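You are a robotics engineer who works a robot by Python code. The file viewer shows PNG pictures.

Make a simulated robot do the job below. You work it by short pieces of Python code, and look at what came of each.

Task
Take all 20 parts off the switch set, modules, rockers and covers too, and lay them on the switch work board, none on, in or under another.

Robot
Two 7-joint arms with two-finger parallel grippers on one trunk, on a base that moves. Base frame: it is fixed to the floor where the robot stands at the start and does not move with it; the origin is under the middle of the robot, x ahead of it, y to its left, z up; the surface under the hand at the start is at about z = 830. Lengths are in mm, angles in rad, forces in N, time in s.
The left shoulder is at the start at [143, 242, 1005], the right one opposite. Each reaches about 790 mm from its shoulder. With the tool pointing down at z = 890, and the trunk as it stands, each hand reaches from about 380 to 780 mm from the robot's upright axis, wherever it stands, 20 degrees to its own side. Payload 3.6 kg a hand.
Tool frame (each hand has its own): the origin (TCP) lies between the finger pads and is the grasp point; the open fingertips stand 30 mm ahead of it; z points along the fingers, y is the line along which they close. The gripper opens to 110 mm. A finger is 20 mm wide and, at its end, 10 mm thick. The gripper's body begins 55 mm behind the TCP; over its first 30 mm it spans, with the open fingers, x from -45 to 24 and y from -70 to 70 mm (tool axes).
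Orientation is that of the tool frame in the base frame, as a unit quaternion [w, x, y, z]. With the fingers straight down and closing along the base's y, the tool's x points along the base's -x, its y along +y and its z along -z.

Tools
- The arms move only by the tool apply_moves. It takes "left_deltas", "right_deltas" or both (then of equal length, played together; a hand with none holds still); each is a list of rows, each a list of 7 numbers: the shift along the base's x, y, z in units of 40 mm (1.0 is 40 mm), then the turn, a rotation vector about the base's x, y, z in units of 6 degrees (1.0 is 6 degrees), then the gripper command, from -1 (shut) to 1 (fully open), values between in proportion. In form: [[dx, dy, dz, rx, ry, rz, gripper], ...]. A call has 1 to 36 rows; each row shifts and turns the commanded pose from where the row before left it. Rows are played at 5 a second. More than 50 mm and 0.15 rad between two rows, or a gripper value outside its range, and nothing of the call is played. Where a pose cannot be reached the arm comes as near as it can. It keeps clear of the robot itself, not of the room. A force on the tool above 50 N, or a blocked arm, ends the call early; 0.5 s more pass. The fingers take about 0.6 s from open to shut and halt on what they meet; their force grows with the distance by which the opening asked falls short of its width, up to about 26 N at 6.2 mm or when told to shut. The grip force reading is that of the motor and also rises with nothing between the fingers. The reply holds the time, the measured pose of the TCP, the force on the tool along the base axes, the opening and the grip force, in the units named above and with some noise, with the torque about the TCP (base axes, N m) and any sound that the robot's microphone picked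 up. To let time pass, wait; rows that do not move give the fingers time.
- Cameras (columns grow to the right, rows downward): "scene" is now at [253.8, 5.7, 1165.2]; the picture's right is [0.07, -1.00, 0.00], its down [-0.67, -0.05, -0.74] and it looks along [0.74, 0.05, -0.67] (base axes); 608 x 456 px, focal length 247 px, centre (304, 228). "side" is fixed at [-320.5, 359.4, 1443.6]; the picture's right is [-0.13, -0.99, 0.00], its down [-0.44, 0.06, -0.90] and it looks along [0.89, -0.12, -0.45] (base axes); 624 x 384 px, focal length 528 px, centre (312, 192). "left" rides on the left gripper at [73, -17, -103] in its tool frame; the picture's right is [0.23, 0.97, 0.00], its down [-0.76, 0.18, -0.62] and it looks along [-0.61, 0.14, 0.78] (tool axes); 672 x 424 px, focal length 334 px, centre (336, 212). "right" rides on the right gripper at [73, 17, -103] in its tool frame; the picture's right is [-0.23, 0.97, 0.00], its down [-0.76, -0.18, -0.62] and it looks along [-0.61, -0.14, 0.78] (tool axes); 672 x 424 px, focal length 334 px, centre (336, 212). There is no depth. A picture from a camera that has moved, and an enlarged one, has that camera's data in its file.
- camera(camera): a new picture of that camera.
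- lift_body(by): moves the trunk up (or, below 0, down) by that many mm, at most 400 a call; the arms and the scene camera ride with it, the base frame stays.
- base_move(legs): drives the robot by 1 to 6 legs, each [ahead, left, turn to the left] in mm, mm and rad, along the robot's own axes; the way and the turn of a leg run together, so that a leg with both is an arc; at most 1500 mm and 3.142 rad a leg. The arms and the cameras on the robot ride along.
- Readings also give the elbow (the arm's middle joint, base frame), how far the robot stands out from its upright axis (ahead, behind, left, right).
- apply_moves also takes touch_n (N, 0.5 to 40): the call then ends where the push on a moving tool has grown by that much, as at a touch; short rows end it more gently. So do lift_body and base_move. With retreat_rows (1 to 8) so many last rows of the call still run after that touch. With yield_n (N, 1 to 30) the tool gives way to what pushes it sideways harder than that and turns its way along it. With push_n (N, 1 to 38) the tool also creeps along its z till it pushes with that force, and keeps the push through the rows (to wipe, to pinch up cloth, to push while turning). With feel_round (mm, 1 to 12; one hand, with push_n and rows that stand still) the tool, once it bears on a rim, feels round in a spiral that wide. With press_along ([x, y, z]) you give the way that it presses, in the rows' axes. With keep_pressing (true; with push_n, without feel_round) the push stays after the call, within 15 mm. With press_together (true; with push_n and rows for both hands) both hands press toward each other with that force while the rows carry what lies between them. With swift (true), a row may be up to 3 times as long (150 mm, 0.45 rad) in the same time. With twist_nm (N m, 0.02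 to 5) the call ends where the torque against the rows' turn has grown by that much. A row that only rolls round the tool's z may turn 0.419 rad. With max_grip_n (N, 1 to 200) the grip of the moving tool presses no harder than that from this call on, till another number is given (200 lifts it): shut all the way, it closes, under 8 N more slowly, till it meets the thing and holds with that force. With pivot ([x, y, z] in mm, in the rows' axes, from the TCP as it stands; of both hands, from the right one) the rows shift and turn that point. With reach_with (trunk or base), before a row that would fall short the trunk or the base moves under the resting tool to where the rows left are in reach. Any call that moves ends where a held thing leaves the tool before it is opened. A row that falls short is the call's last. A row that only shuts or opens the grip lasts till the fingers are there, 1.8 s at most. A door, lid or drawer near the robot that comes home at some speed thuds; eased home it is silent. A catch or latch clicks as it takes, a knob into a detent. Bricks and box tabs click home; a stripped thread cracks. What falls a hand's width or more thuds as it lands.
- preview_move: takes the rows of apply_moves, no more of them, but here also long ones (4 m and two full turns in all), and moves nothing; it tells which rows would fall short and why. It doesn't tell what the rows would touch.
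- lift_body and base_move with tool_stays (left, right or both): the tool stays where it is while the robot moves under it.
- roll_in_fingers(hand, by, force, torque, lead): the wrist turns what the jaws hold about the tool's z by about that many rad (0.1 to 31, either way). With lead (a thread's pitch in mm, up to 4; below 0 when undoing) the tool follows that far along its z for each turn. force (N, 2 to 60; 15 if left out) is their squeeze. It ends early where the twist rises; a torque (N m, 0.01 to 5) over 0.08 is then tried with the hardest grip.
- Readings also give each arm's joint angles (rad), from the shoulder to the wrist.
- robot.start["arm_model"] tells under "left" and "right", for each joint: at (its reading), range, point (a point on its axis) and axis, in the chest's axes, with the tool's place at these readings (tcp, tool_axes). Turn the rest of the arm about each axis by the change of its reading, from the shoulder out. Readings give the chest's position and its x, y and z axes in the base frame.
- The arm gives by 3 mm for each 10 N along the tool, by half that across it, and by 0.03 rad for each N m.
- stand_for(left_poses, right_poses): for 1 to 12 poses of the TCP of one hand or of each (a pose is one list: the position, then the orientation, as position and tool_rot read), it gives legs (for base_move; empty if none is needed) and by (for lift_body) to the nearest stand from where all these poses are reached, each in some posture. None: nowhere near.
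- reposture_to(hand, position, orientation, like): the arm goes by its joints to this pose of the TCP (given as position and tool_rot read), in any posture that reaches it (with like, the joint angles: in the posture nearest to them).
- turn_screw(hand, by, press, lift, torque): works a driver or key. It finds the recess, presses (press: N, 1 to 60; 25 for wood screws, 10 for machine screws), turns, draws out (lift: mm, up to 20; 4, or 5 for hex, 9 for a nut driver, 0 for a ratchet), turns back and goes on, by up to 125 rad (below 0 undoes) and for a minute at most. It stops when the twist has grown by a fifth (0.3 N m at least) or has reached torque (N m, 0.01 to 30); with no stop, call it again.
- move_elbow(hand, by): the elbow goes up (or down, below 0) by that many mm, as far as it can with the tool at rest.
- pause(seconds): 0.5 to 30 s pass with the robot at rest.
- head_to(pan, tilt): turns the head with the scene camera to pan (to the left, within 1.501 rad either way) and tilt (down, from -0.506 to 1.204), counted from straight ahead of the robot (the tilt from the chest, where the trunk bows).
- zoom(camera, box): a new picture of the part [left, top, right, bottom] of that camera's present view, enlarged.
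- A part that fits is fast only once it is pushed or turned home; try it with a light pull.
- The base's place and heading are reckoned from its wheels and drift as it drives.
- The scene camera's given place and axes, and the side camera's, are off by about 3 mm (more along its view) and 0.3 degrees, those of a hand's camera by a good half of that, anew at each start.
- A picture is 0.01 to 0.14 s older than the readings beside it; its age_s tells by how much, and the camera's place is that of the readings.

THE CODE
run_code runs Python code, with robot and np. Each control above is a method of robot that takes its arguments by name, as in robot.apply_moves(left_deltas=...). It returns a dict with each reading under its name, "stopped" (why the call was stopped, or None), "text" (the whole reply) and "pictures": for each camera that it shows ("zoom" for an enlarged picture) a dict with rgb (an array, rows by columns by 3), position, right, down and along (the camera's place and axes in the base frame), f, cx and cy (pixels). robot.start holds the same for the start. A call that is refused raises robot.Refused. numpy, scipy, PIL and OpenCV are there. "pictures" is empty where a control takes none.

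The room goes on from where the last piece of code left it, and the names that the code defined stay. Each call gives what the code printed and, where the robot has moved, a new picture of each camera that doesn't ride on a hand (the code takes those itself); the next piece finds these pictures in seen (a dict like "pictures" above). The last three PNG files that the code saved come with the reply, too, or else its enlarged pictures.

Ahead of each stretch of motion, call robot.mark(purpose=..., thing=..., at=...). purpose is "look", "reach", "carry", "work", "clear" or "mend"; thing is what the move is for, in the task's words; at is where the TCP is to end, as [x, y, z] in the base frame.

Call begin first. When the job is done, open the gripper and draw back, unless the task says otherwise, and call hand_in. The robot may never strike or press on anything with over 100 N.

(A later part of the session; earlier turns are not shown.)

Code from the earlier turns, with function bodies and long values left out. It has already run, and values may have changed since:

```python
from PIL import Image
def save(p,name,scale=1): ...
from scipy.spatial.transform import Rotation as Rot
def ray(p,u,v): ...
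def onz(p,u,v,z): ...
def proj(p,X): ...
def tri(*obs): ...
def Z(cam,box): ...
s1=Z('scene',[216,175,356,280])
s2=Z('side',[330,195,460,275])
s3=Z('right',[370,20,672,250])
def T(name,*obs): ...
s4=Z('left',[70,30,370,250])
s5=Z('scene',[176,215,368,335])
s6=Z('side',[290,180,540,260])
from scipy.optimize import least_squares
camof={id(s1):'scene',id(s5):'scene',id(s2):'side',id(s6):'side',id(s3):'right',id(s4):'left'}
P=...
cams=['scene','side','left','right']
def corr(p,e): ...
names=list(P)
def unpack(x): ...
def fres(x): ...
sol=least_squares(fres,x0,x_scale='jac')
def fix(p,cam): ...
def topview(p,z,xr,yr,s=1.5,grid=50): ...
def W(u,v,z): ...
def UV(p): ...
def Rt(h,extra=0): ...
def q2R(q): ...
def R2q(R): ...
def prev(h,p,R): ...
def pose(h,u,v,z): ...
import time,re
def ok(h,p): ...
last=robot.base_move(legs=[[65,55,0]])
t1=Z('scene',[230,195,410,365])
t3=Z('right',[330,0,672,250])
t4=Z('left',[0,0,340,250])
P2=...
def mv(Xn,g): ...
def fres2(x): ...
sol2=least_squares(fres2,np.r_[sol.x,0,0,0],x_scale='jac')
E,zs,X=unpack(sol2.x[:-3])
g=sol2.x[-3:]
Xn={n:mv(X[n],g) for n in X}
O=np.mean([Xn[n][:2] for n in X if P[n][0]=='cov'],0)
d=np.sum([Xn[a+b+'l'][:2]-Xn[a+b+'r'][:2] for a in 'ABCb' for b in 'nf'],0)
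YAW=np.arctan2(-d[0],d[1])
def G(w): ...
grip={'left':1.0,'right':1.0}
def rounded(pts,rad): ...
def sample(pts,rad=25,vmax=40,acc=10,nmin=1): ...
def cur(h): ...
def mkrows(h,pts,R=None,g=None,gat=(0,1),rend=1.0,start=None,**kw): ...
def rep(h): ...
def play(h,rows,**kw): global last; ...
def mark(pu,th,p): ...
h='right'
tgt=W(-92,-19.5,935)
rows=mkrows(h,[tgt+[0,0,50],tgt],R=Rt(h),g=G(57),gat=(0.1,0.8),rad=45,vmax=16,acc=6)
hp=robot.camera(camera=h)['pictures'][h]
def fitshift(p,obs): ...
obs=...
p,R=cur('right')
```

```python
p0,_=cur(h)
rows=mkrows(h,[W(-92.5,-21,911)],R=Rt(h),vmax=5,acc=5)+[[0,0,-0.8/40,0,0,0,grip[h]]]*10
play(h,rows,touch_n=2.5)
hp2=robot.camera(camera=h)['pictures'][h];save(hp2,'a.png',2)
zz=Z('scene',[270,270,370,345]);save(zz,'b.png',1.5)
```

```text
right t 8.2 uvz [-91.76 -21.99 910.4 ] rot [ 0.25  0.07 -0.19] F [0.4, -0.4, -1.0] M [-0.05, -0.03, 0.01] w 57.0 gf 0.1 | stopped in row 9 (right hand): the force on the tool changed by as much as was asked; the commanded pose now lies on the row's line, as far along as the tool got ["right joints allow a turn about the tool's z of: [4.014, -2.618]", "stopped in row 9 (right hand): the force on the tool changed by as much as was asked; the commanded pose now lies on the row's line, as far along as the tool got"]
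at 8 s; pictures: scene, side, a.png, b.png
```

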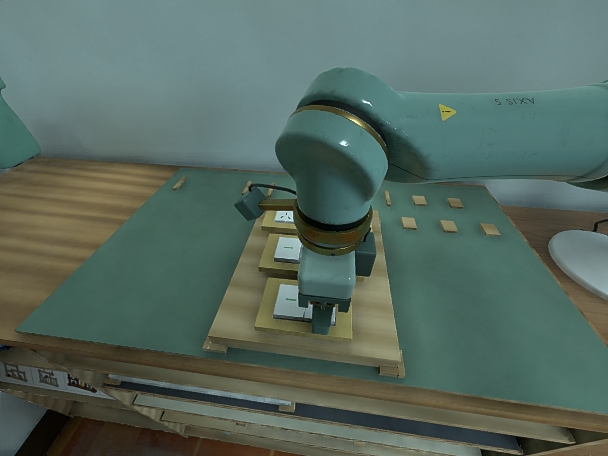

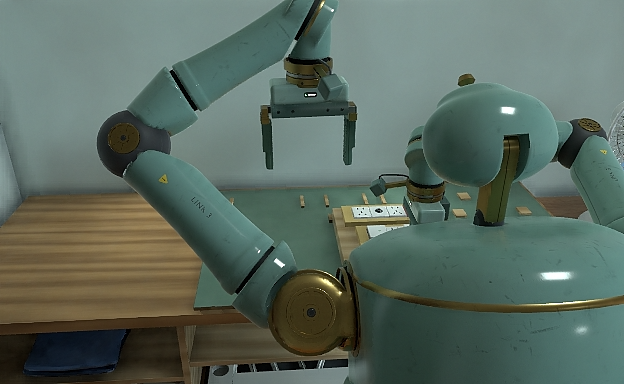

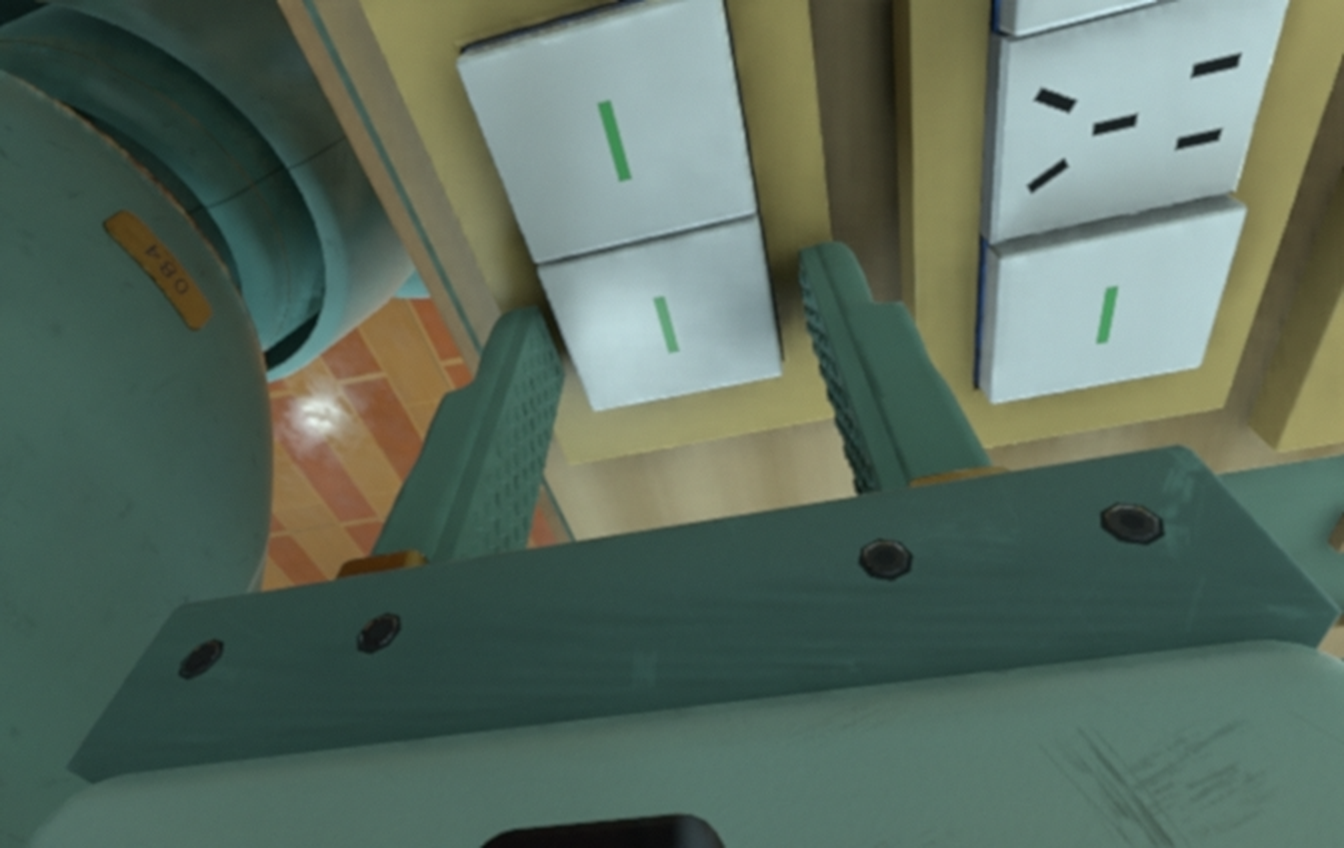

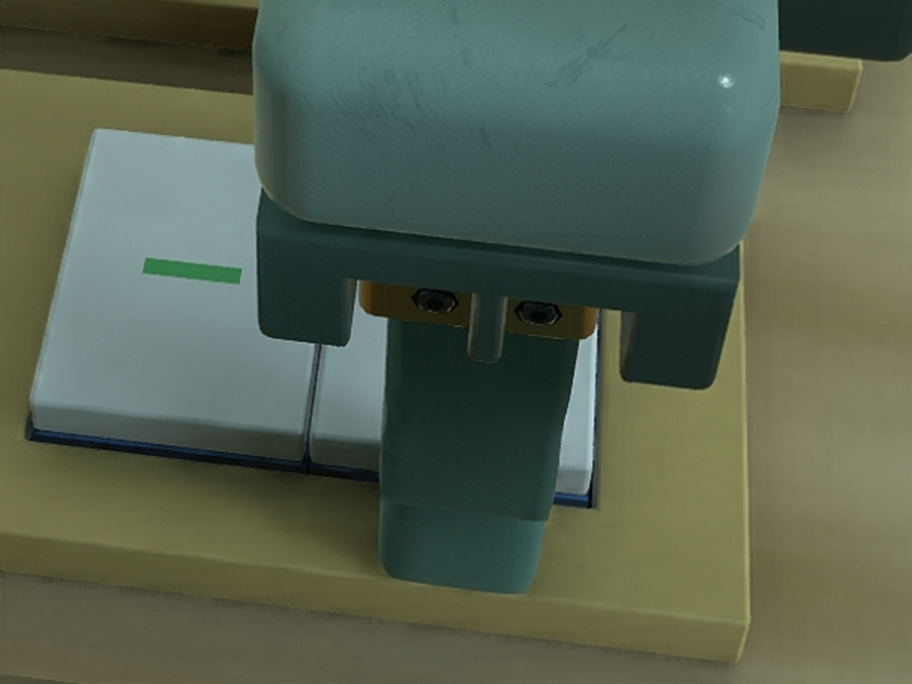

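```python
obs2=[((-92.2,19.5,884.1),(615,141)),((-92.1,-19.5,884.1),(666.5,324.5)),((-.2,-39,884.1),(1107,315)),((-3.1,0,880.2),(1115,124.5)),((37.2,-79.6,875.2),(1225,408)),((-129.3,-60.2,875.2),(571,465))]
print(fitshift(hp2,obs2),fitshift(fix(hp2,'right'),obs2))
for pp in (hp,hp2): print(pp['position'],np.array(pp['along'])*1000)
p,R=cur(h);print(p+R.apply([73,17,-103]))
for i in range(6):
    r=robot.camera(camera=h);pp=r['pictures'][h];print(pp['position'],np.array(pp['along'])*1000,fitshift(fix(pp,'right'),obs2)[0])
print(r.keys(),r['text'])
```

```text
(array([ 0.  , -0.7 ,  3.89]), np.float64(1.0147224979432394)) (array([-0.31, -1.04,  1.19]), np.float64(0.7817029613513))
[ 511.6  120.6 1039.1] [-178.1 -599.4 -780.4]
[ 514.3  119.  1014. ] [-180.5 -593.  -784.7]
[ 514.14  119.53 1013.68]
[ 514.3  119.  1014. ] [-180.5 -593.  -784.7] [-0.31 -1.04  1.19]
[ 514.3  119.  1014. ] [-180.5 -593.  -784.7] [-0.31 -1.04  1.19]
[ 514.3  119.  1014. ] [-180.5 -593.  -784.7] [-0.31 -1.04  1.19]
[ 514.3  119.  1014. ] [-180.5 -593.  -784.7] [-0.31 -1.04  1.19]
[ 514.3  119.  1014. ] [-180.5 -593.  -784.7] [-0.31 -1.04  1.19]
[ 514.3  119.  1014. ] [-180.5 -593.  -784.7] [-0.31 -1.04  1.19]
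dict_keys(['stopped', 'text', 'taken', 'pictures']) taken
at 8 s; pictures: none, as the robot has not moved
```

```python
play(h,[[0,0.3/40,-0.8/40,0,0,0,grip[h]]]*3+[[0,0,-0.8/40,0,0,0,grip[h]]]*6,touch_n=4.5)
hp3=robot.camera(camera=h)['pictures'][h];save(hp3,'a.png',2)
```

```text
right t 9.4 uvz [-91.58 -19.97 909.  ] rot [ 0.25  0.07 -0.19] F [0.3, 0.2, 1.2] M [-0.05, 0.01, -0.02] w 57.0 gf 0.0 | stopped in row 4 (right hand): the force on the tool changed by as much as was asked; the commanded pose now lies on the row's line, as far along as the tool got ["right joints allow a turn about the tool's z of: [4.014, -2.618]", "stopped in row 4 (right hand): the force on the tool changed by as much as was asked; the commanded pose now lies on the row's line, as far along as the tool got"]
at 9 s; pictures: scene, side, a.png
```

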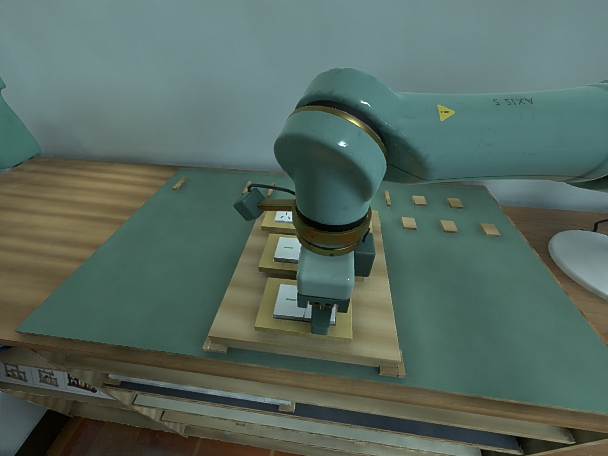

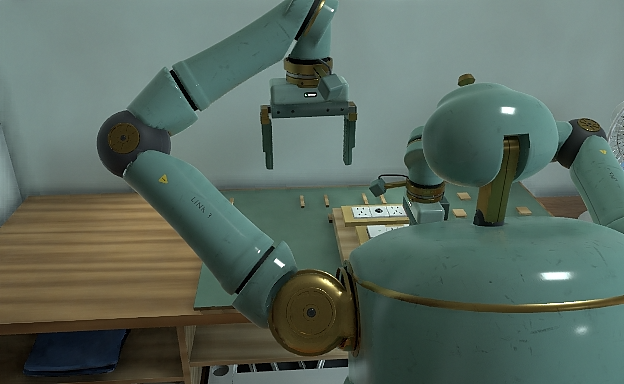

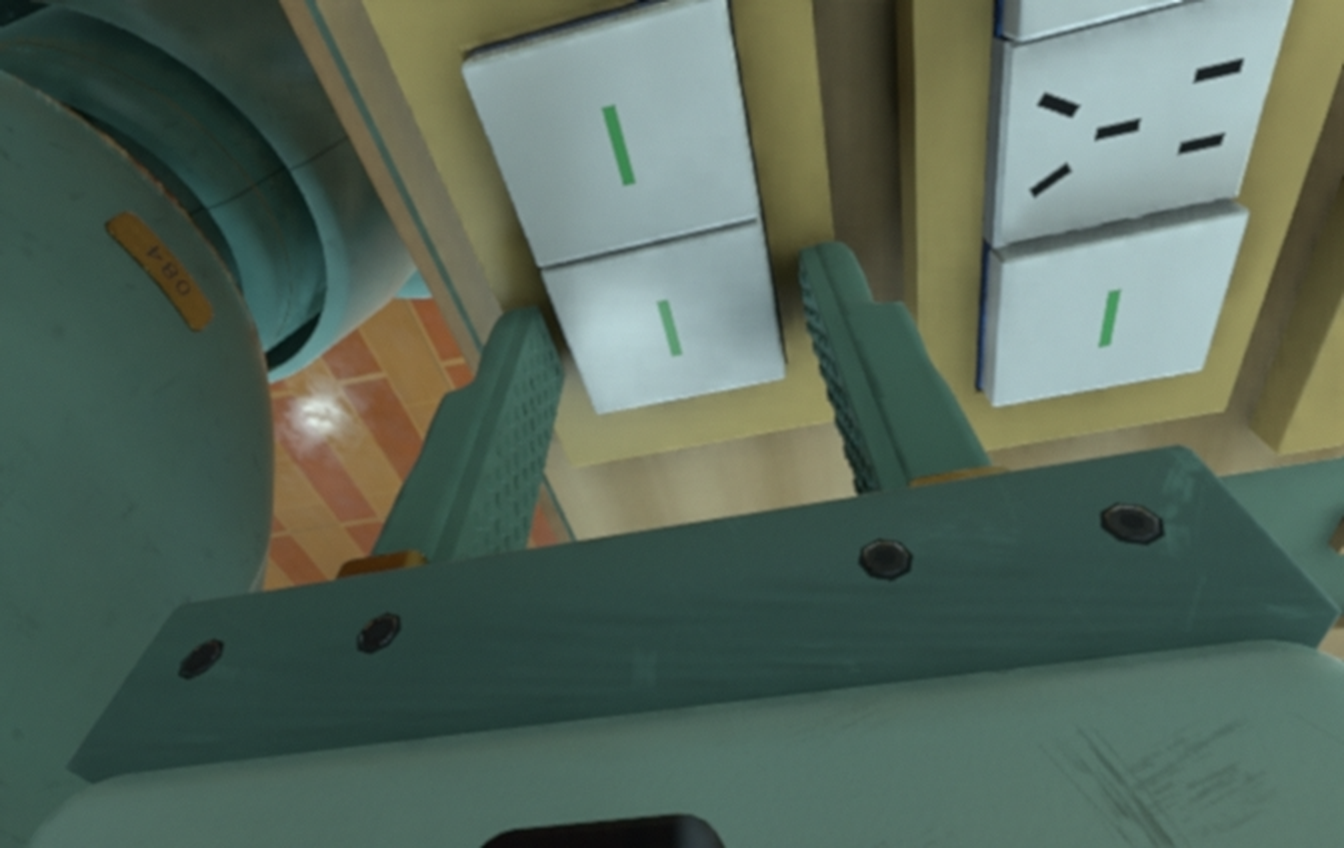

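```python
g0=grip[h]
play(h,[[0,0,2/40,0,0,0,g0],[0,0,0,0,0,0,-1]])
mark('work','rocker',W(-92,-20,920))
play(h,[[0,0,1.5/40,0,0,0,-1]]*5,touch_n=20)
hp3=robot.camera(camera=h)['pictures'][h];save(hp3,'a.png',2)
zz=Z('scene',[200,240,420,405]);save(zz,'b.png',1.5)
```

```text
right t 10.5 uvz [-91.63 -19.27 911.7 ] rot [ 0.33  0.15 -0.19] F [-0.7, -0.8, 1.7] M [0.01, 0.03, 0.0] w 45.2 gf 26.2 | None ["right joints allow a turn about the tool's z of: [4.014, -2.618]", 'heard: pop, pop']
right t 11.9 uvz [-91.27 -20.15 919.6 ] rot [ 0.33  0.15 -0.19] F [1.0, -0.2, -0.5] M [-0.02, -0.02, -0.03] w 45.2 gf 25.9 | None ["right joints allow a turn about the tool's z of: [4.014, -2.618]"]
at 12 s; pictures: scene, side, a.png, b.png
```

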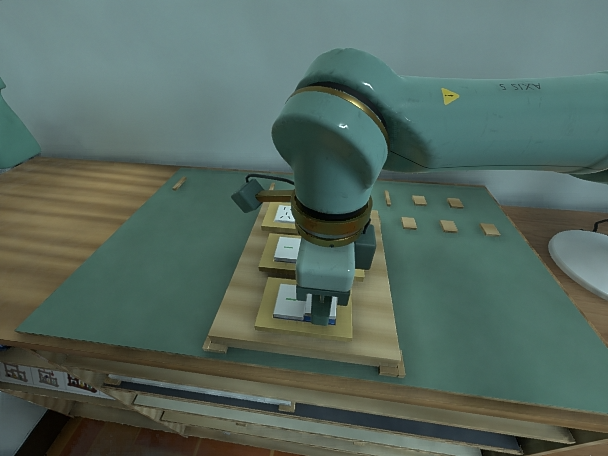

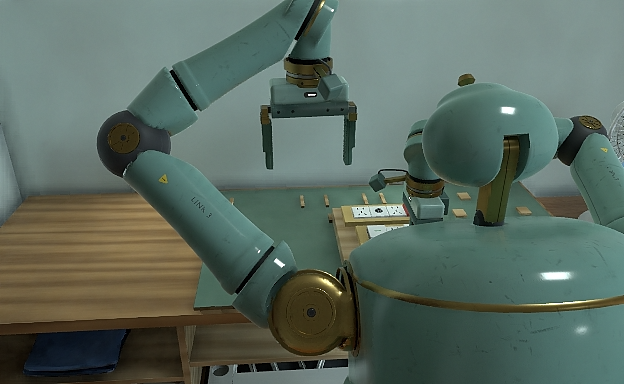

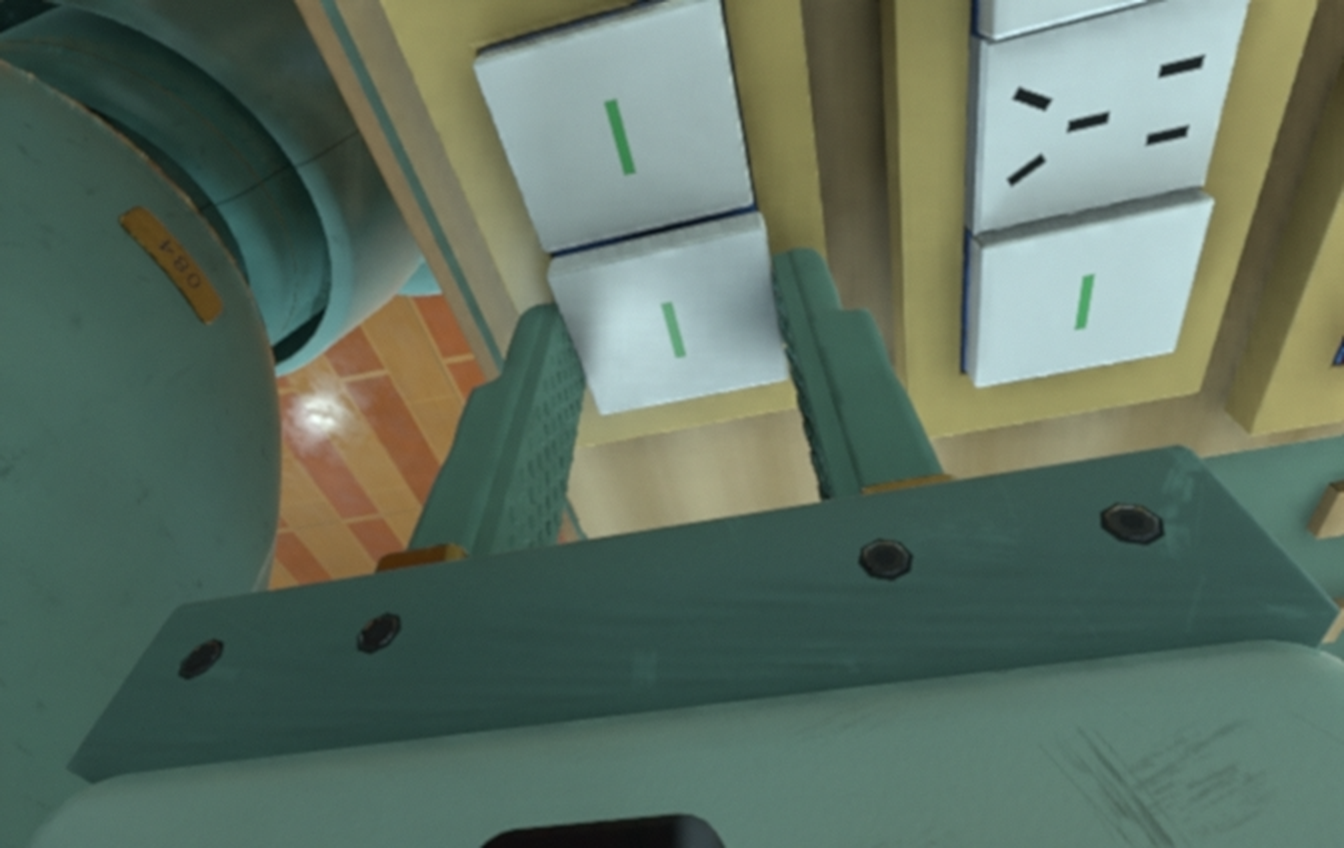

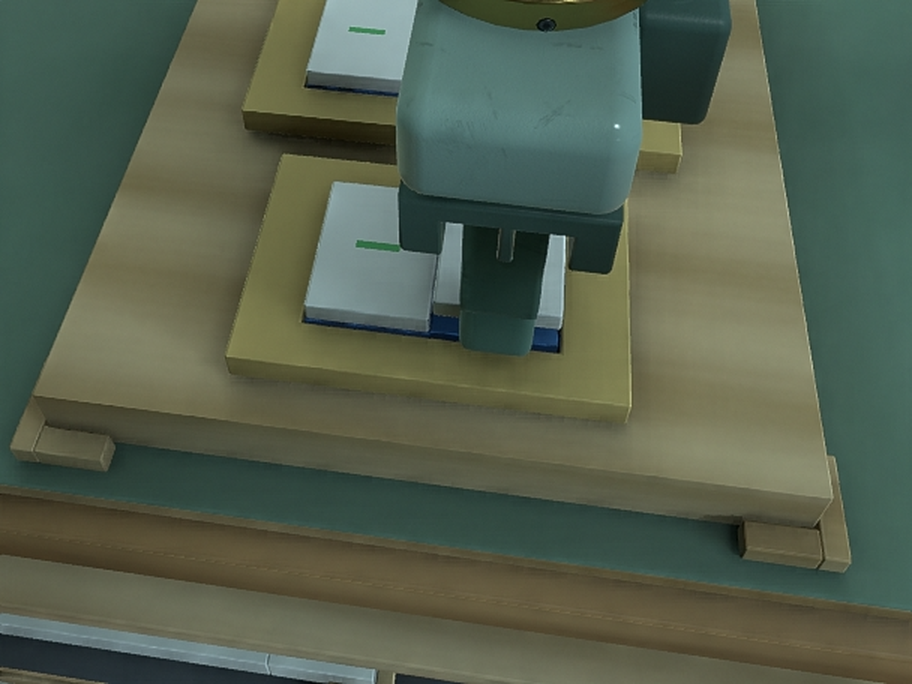

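```python
def topuv(p,z,ur=(-190,330),vr=(-420,420),s=1.5,grid=50):
    q=dict(p);Rz=Rot.from_euler('z',-YAW)
    q['position']=UV(p['position'])
    for k in('right','down','along'): q[k]=Rz.apply(np.array(p[k]))
    return topview(q,z,ur,vr,s,grid)
def top(name='c.png',z=836,**kw):
    sc=fix(robot.camera(camera='scene')['pictures']['scene'],'scene');Image.fromarray(topuv(sc,z,**kw)).save(name)
def hand(h,name='a.png',s=1.5):
    global hp
    hp=robot.camera(camera=h)['pictures'][h];save(hp,name,s)
def zoomat(u,v,z,half=70,name='b.png',s=1.5,cam='scene'):
    global zz
    sc=robot.camera(camera=cam)['pictures'][cam];c=proj(sc,W(u,v,z));H,Wd=sc['rgb'].shape[:2];hh=half*H/Wd
    c[0]=np.clip(c[0],half,Wd-half);c[1]=np.clip(c[1],hh,H-hh)
    zz=Z(cam,[c[0]-half,c[1]-hh,c[0]+half,c[1]+hh]);save(zz,name,s);return zz
def arch(h,tgt,zc,**kw):
    p0,_=cur(h)
    return mkrows(h,[[p0[0],p0[1],zc],[tgt[0],tgt[1],zc],tgt],R=Rt(h),**kw)
tgt=W(-126,-360,882)
mark('carry','rocker',W(-126,-360,871))
play(h,arch(h,tgt,945,rad=[(20,45),(60,40)]))
play(h,[[0,0,-2/40,0,0,0,-1]]*9,touch_n=3)
hand(h);zoomat(-126,-360,840);top()
```

```text
right t 15.0 uvz [-126.31 -358.48  881.6 ] rot [-0.16  0.    0.38] F [-0.1, -0.2, -0.7] M [0.0, -0.02, -0.01] w 45.2 gf 26.5 | None ["right joints allow a turn about the tool's z of: [4.189, -1.571]"]
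right t 17.0 uvz [-127.41 -360.15  870.1 ] rot [-0.16  0.    0.38] F [-0.3, -0.1, 3.2] M [0.09, 0.01, -0.08] w 45.2 gf 26.5 | stopped in row 7 (right hand): the force on the tool changed by as much as was asked; the commanded pose now lies on the row's line, as far along as the tool got ["right joints allow a turn about the tool's z of: [4.189, -1.571]", "stopped in row 7 (right hand): the force on the tool changed by as much as was asked; the commanded pose now lies on the row's line, as far along as the tool got"]
at 17 s; pictures: scene, side, a.png, b.png, c.png
```

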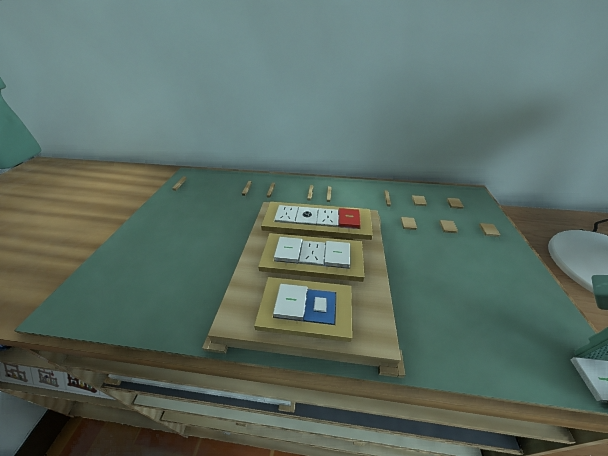

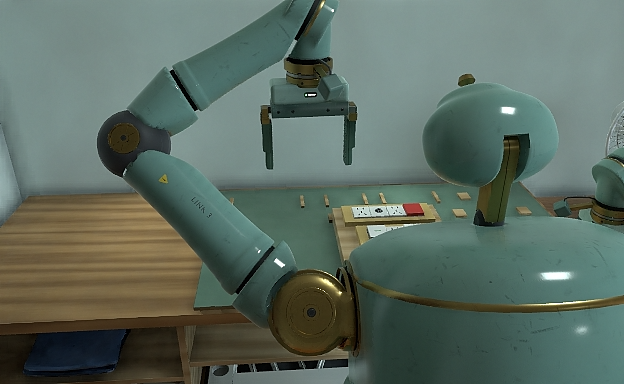

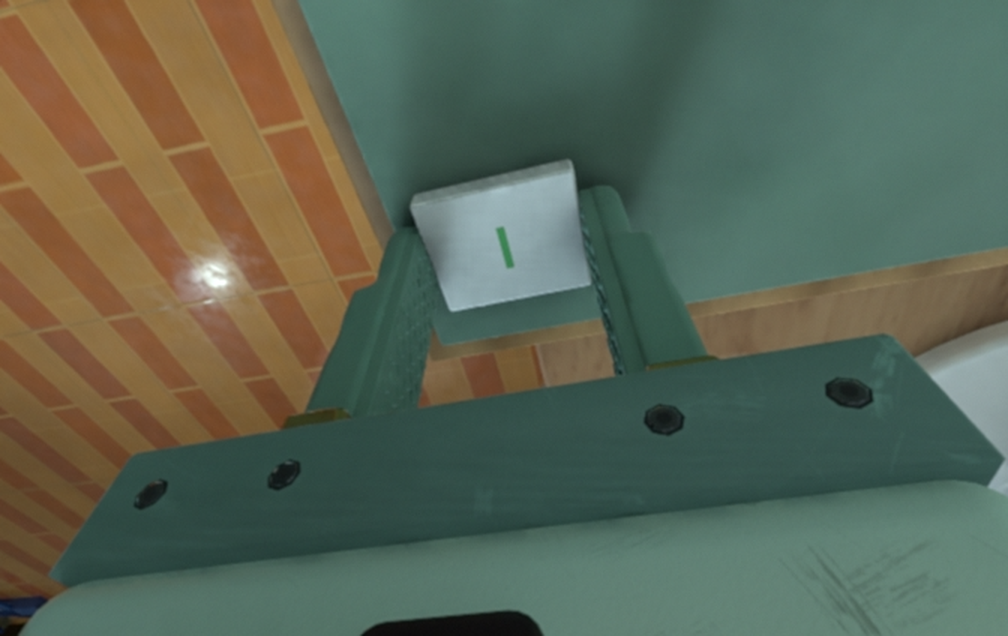

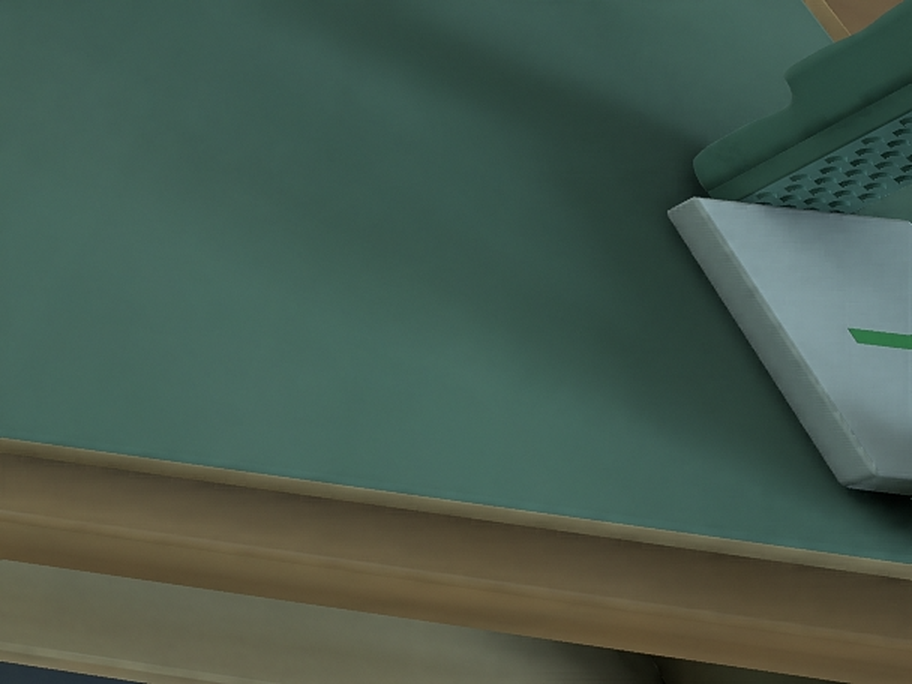

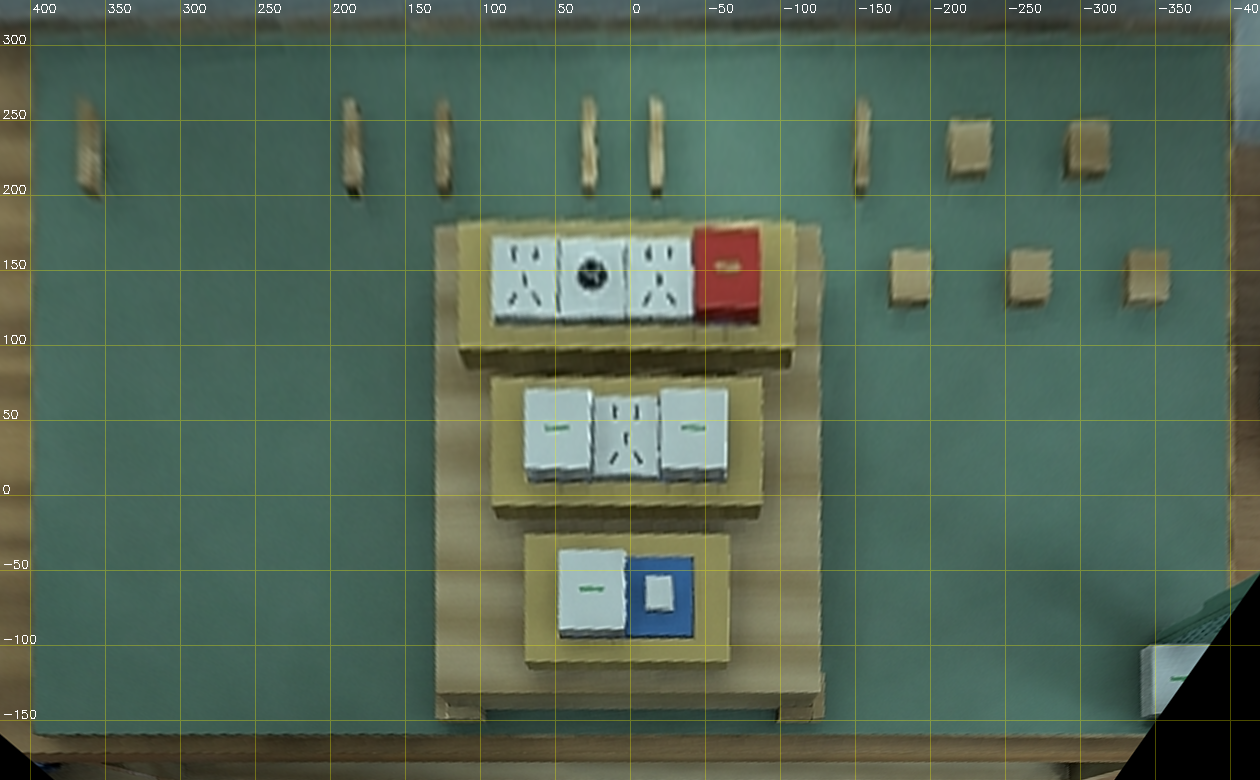

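```python
def rep(h):
    p,R=cur(h);e=(R*Rt(h).inv()).as_rotvec()
    extra=[l for l in last['text'].split('\n') if not re.match(r'(time_s|left_|right_|trunk travel|robot x|stands out|chest|head pan|stopped in|(left|right) joints allow)',l)]
    print(h[0],'t',last['time_s'],'uvz',UV(p).round(1),'rot',np.degrees(e).round(1),'F',last[h+'_wrist_force'],'M',last[h+'_moment'],'w',last[h+'_grip_width'],'gf',last[h+'_gripper_force'],'|',(last['stopped'] or '')[:110],extra)
def release(h,thing,w):
    p0=cur(h)[0];mark('clear',thing,p0);play(h,[[0,0,0,0,0,0,G(w)]])
def reach(h,thing,u,v,z,w,zc=945):
    t=W(u,v,z);mark('reach',thing,t);p0=cur(h)[0]
    play(h,arch(h,t,zc,g=G(w),gat=(0.25,0.6),rad=[(max(zc-p0[2]-32,10),35),(45,max(zc-z-14,10))],acc=8))
    assert last['stopped'] is None
def grab(h): play(h,[[0,0,0,0,0,0,-1]])
def pull(h,thing,d=8,n=3,lim=25):
    mark('work',thing,cur(h)[0]+[0,0,d]);play(h,[[0,0,d/n/40,0,0,0,-1]]*n,touch_n=lim)
def place(h,thing,u,v,z,zc=945,up=20,down=35):
    mark('carry',thing,W(u,v,z))
    play(h,arch(h,W(u,v,z+5),zc,rad=[(up,45),(35,down)],acc=9));assert last['stopped'] is None
    play(h,[[0,0,-2/40,0,0,0,-1]]*5,touch_n=3)
release(h,'rocker',55)
reach(h,'rocker',-92,19,912.2,55)
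grab(h);pull(h,'rocker')
hand(h);zoomat(-92,0,880,110)
```

```text
r t 17.7 uvz [-127.6 -360.4  870.1] rot [-0.2  0.2  0.4] F [-0.2, 0.4, -0.1] M [0.01, 0.01, 0.01] w 55.2 gf 0.0 |  []
r t 21.5 uvz [-90.6  21.4 910.1] rot [ 0.1 -0.1 -0. ] F [0.4, -0.6, 1.3] M [-0.03, -0.01, -0.01] w 55.2 gf 0.1 |  []
r t 22.9 uvz [-91.2  19.7 912.8] rot [ 0.   0.  -0.1] F [-0.4, -0.4, 2.4] M [0.03, 0.02, 0.03] w 45.4 gf 26.2 |  ['heard: pop']
r t 24.0 uvz [-91.7  20.1 918.8] rot [ 0.   0.  -0.1] F [-0.7, 0.6, -0.6] M [-0.03, 0.0, 0.02] w 45.4 gf 26.6 |  []
at 24 s; pictures: scene, side, a.png, b.png
```

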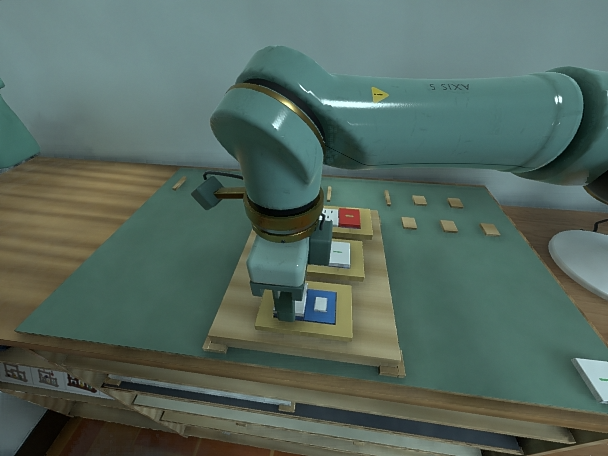

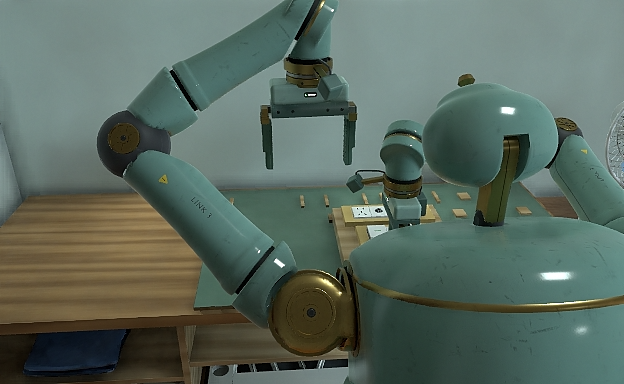

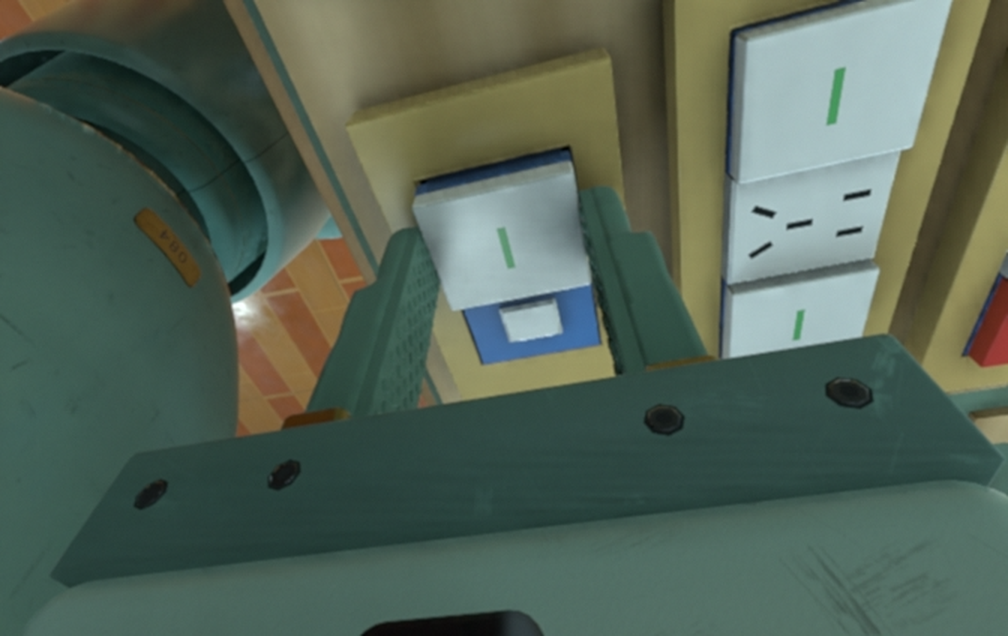

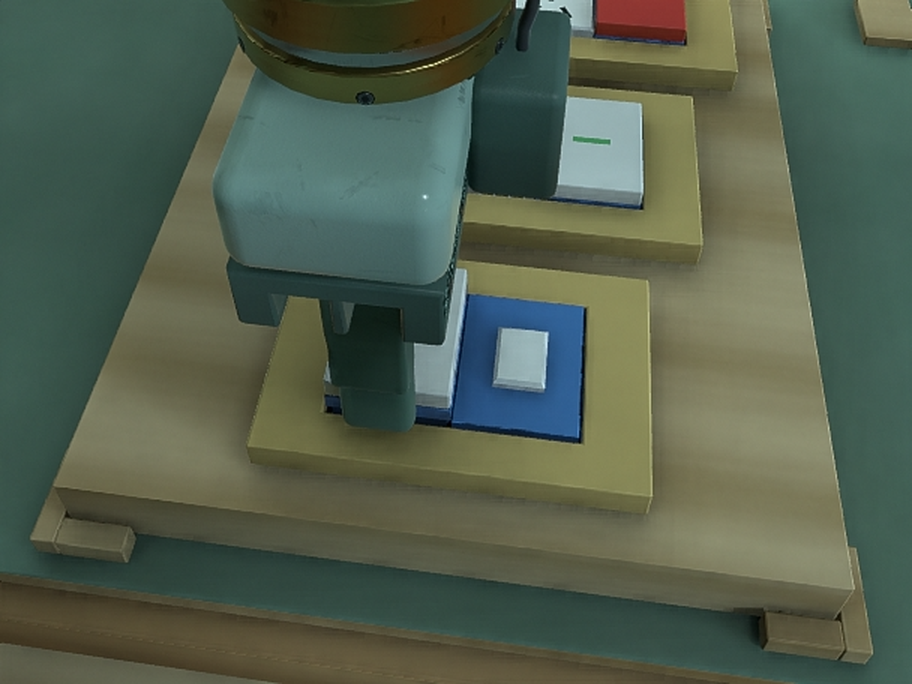

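```python
def sample(pts,rad=25,vmax=42,acc=10,nmin=1):
    C=rounded(pts,rad);s=np.r_[0,np.cumsum(np.linalg.norm(np.diff(C,axis=0),axis=1))];L=s[-1];n=nmin
    while True:
        k=np.arange(n);j=n-k-1;dec=np.where(j==0,.17,np.where(j==1,.55,j-.8))
        v=np.minimum(vmax,acc*np.minimum(k+.6,dec))
        if v.sum()>=L: break
        n+=1
    f=np.cumsum(v)/v.sum()
    return np.stack([np.interp(f*L,s,C[:,j]) for j in range(3)],1),f
place(h,'rocker',-126,-310,870.5)
release(h,'rocker',55)
reach(h,'rocker',0,-39.5,912.2,55)
grab(h);pull(h,'rocker')
hand(h);zoomat(0,0,880,110)
```

```text
r t 27.4 uvz [-125.6 -309.1  890.8] rot [-0.3 -0.7 -0.2] F [2.8, -3.8, 39.3] M [-0.1, 0.05, 0.06] w 45.3 gf 26.8 |  []
r t 28.3 uvz [-125.3 -310.1  889.9] rot [-0.2 -0.5 -0. ] F [-0.8, 0.4, 0.0] M [0.01, 0.0, 0.0] w 45.3 gf 25.9 | stopped in row 2 (right hand): the force on the tool changed by as much as was asked; the commanded pose now l []
r t 28.9 uvz [-126.2 -310.4  889.6] rot [-0.2 -0.3 -0. ] F [0.1, 0.7, 0.2] M [-0.03, 0.01, 0.0] w 55.5 gf 0.0 |  []
r t 32.7 uvz [  0.8 -37.8 911.4] rot [ 0.1 -0.1 -0.1] F [-0.5, 0.8, 0.5] M [0.04, 0.02, 0.01] w 55.5 gf 0.1 |  []
r t 33.6 uvz [  0.5 -37.5 911.8] rot [-0.2  0.2 -0.1] F [-2.5, -0.5, -1.0] M [0.0, 0.15, -0.03] w 45.6 gf 25.9 |  ['heard: pop']
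r t 34.6 uvz [  1.1 -39.2 919.8] rot [ 0.  0. -0.] F [-0.3, 0.5, 0.9] M [0.02, 0.03, 0.0] w 45.6 gf 26.1 |  ['heard: pop']
at 35 s; pictures: scene, side, a.png, b.png
```

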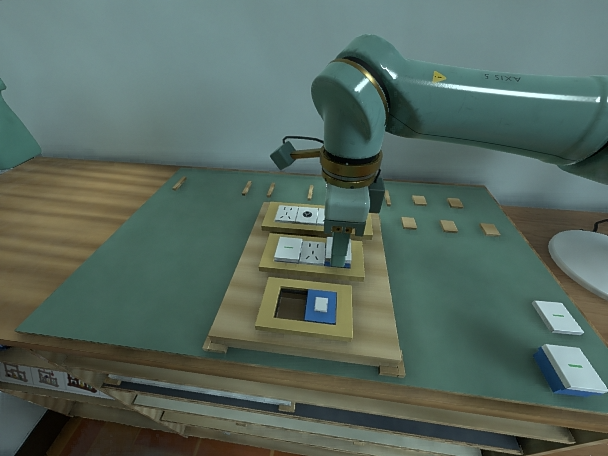

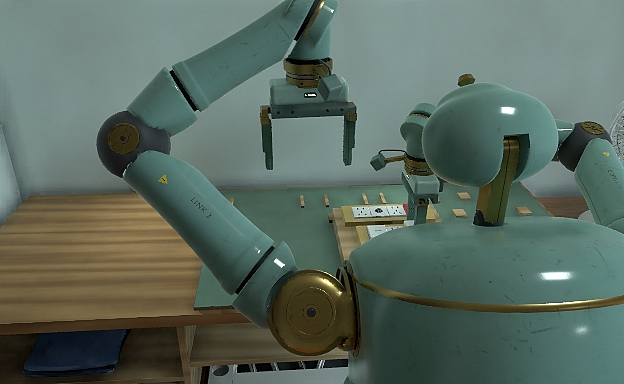

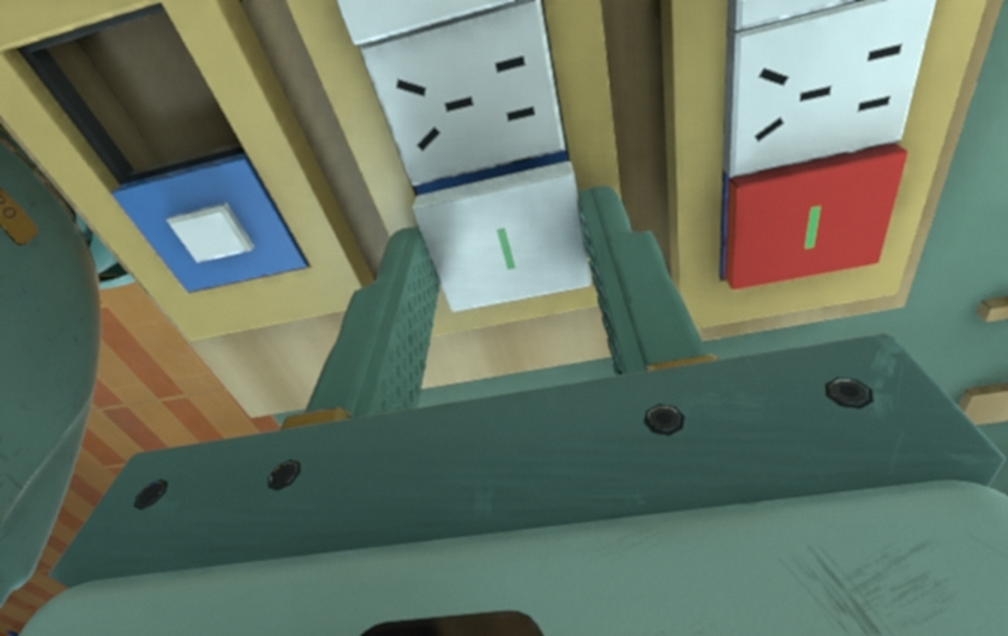

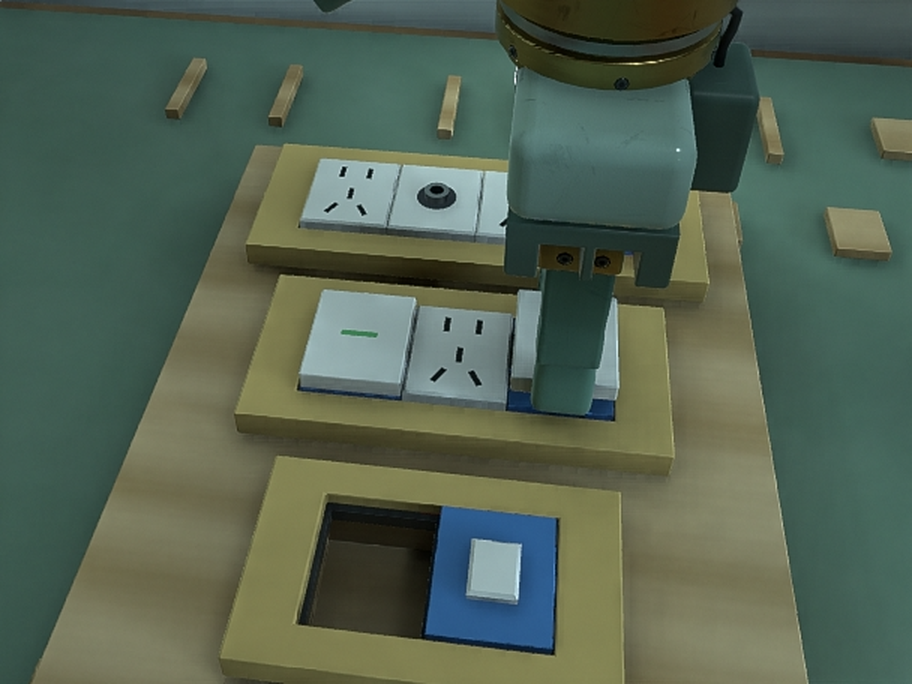

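```python
zoomat(0,-39,880,40,'a.png');zoomat(-100,-330,840,75,'b.png');top()
```

```text
at 35 s; pictures: a.png, b.png, c.png
```

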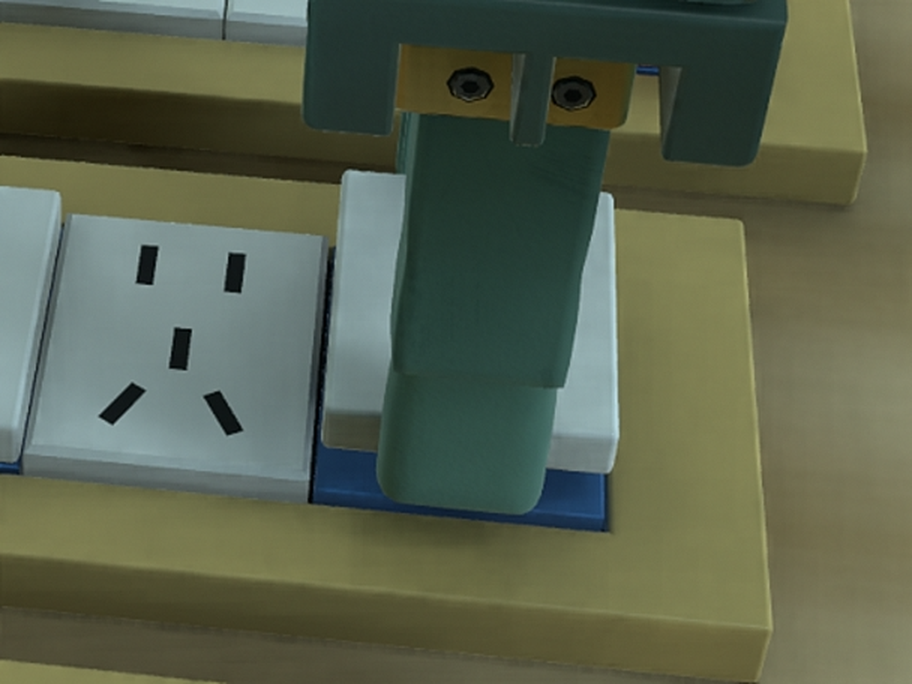

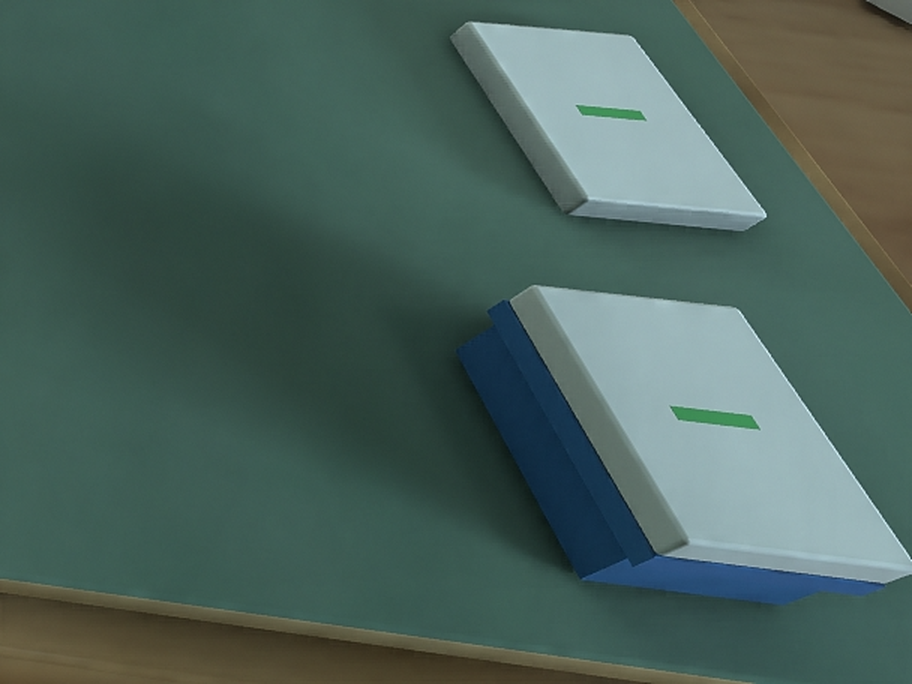

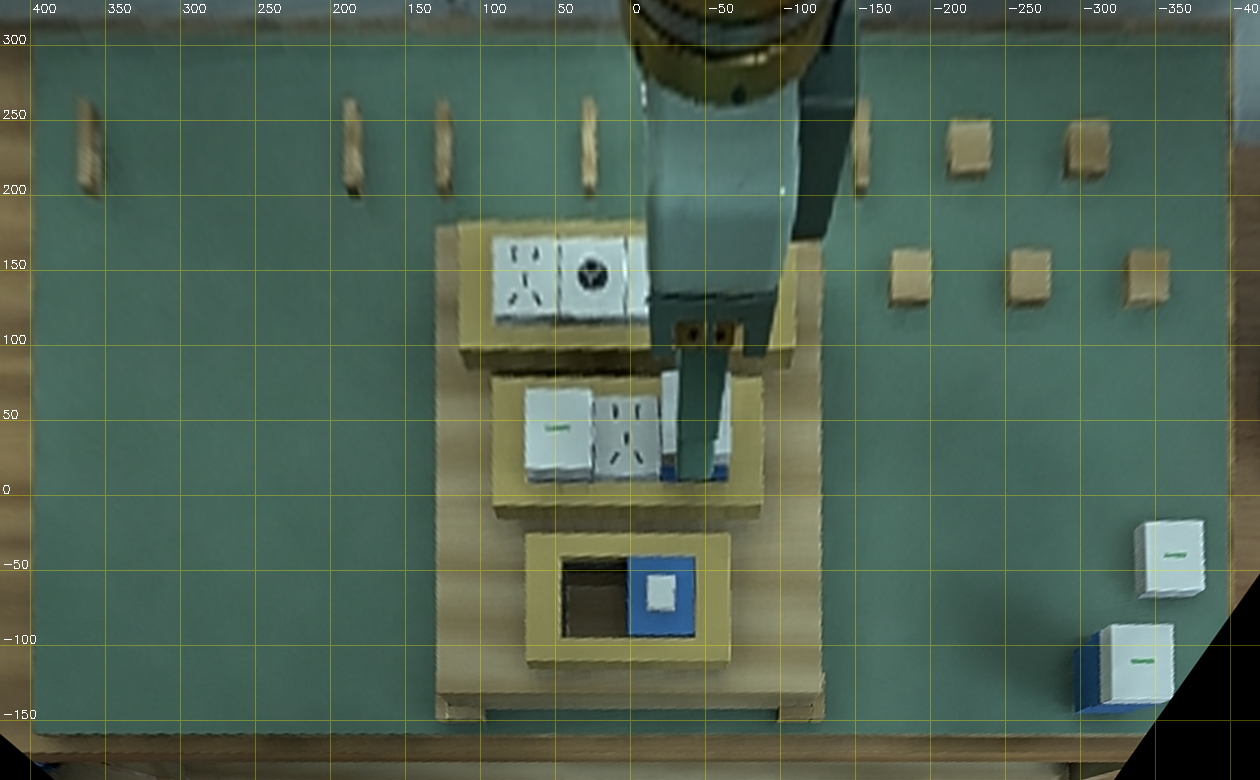

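```python
def place(h,thing,u,v,z,zc=948,up=20,down=35,pre=5):
    mark('carry',thing,W(u,v,z))
    play(h,arch(h,W(u,v,z+pre),zc,rad=[(up,45),(35,down)],acc=10));assert last['stopped'] is None
    n=int(max(0,pre-5)//4)
    play(h,[[0,0,-4/40,0,0,0,-1]]*n+[[0,0,-2/40,0,0,0,-1]]*6,touch_n=3)
place(h,'rocker',-122,-160,870.5,pre=25)
hand(h);zoomat(-50,-100,860,120);top()
```

```text
r t 37.3 uvz [-121.6 -160.7  897.1] rot [ 0.   0.3 -0.1] F [-0.8, -0.6, 0.3] M [0.0, 0.0, -0.04] w 45.6 gf 25.5 |  []
r t 39.8 uvz [-123.1 -159.3  871.7] rot [ 0.2  0.3 -0.1] F [0.1, 0.9, -0.2] M [0.01, 0.0, 0.01] w 45.6 gf 26.2 | stopped in row 10 (right hand): the force on the tool changed by as much as was asked; the commanded pose now  []
at 40 s; pictures: scene, side, a.png, b.png, c.png
```

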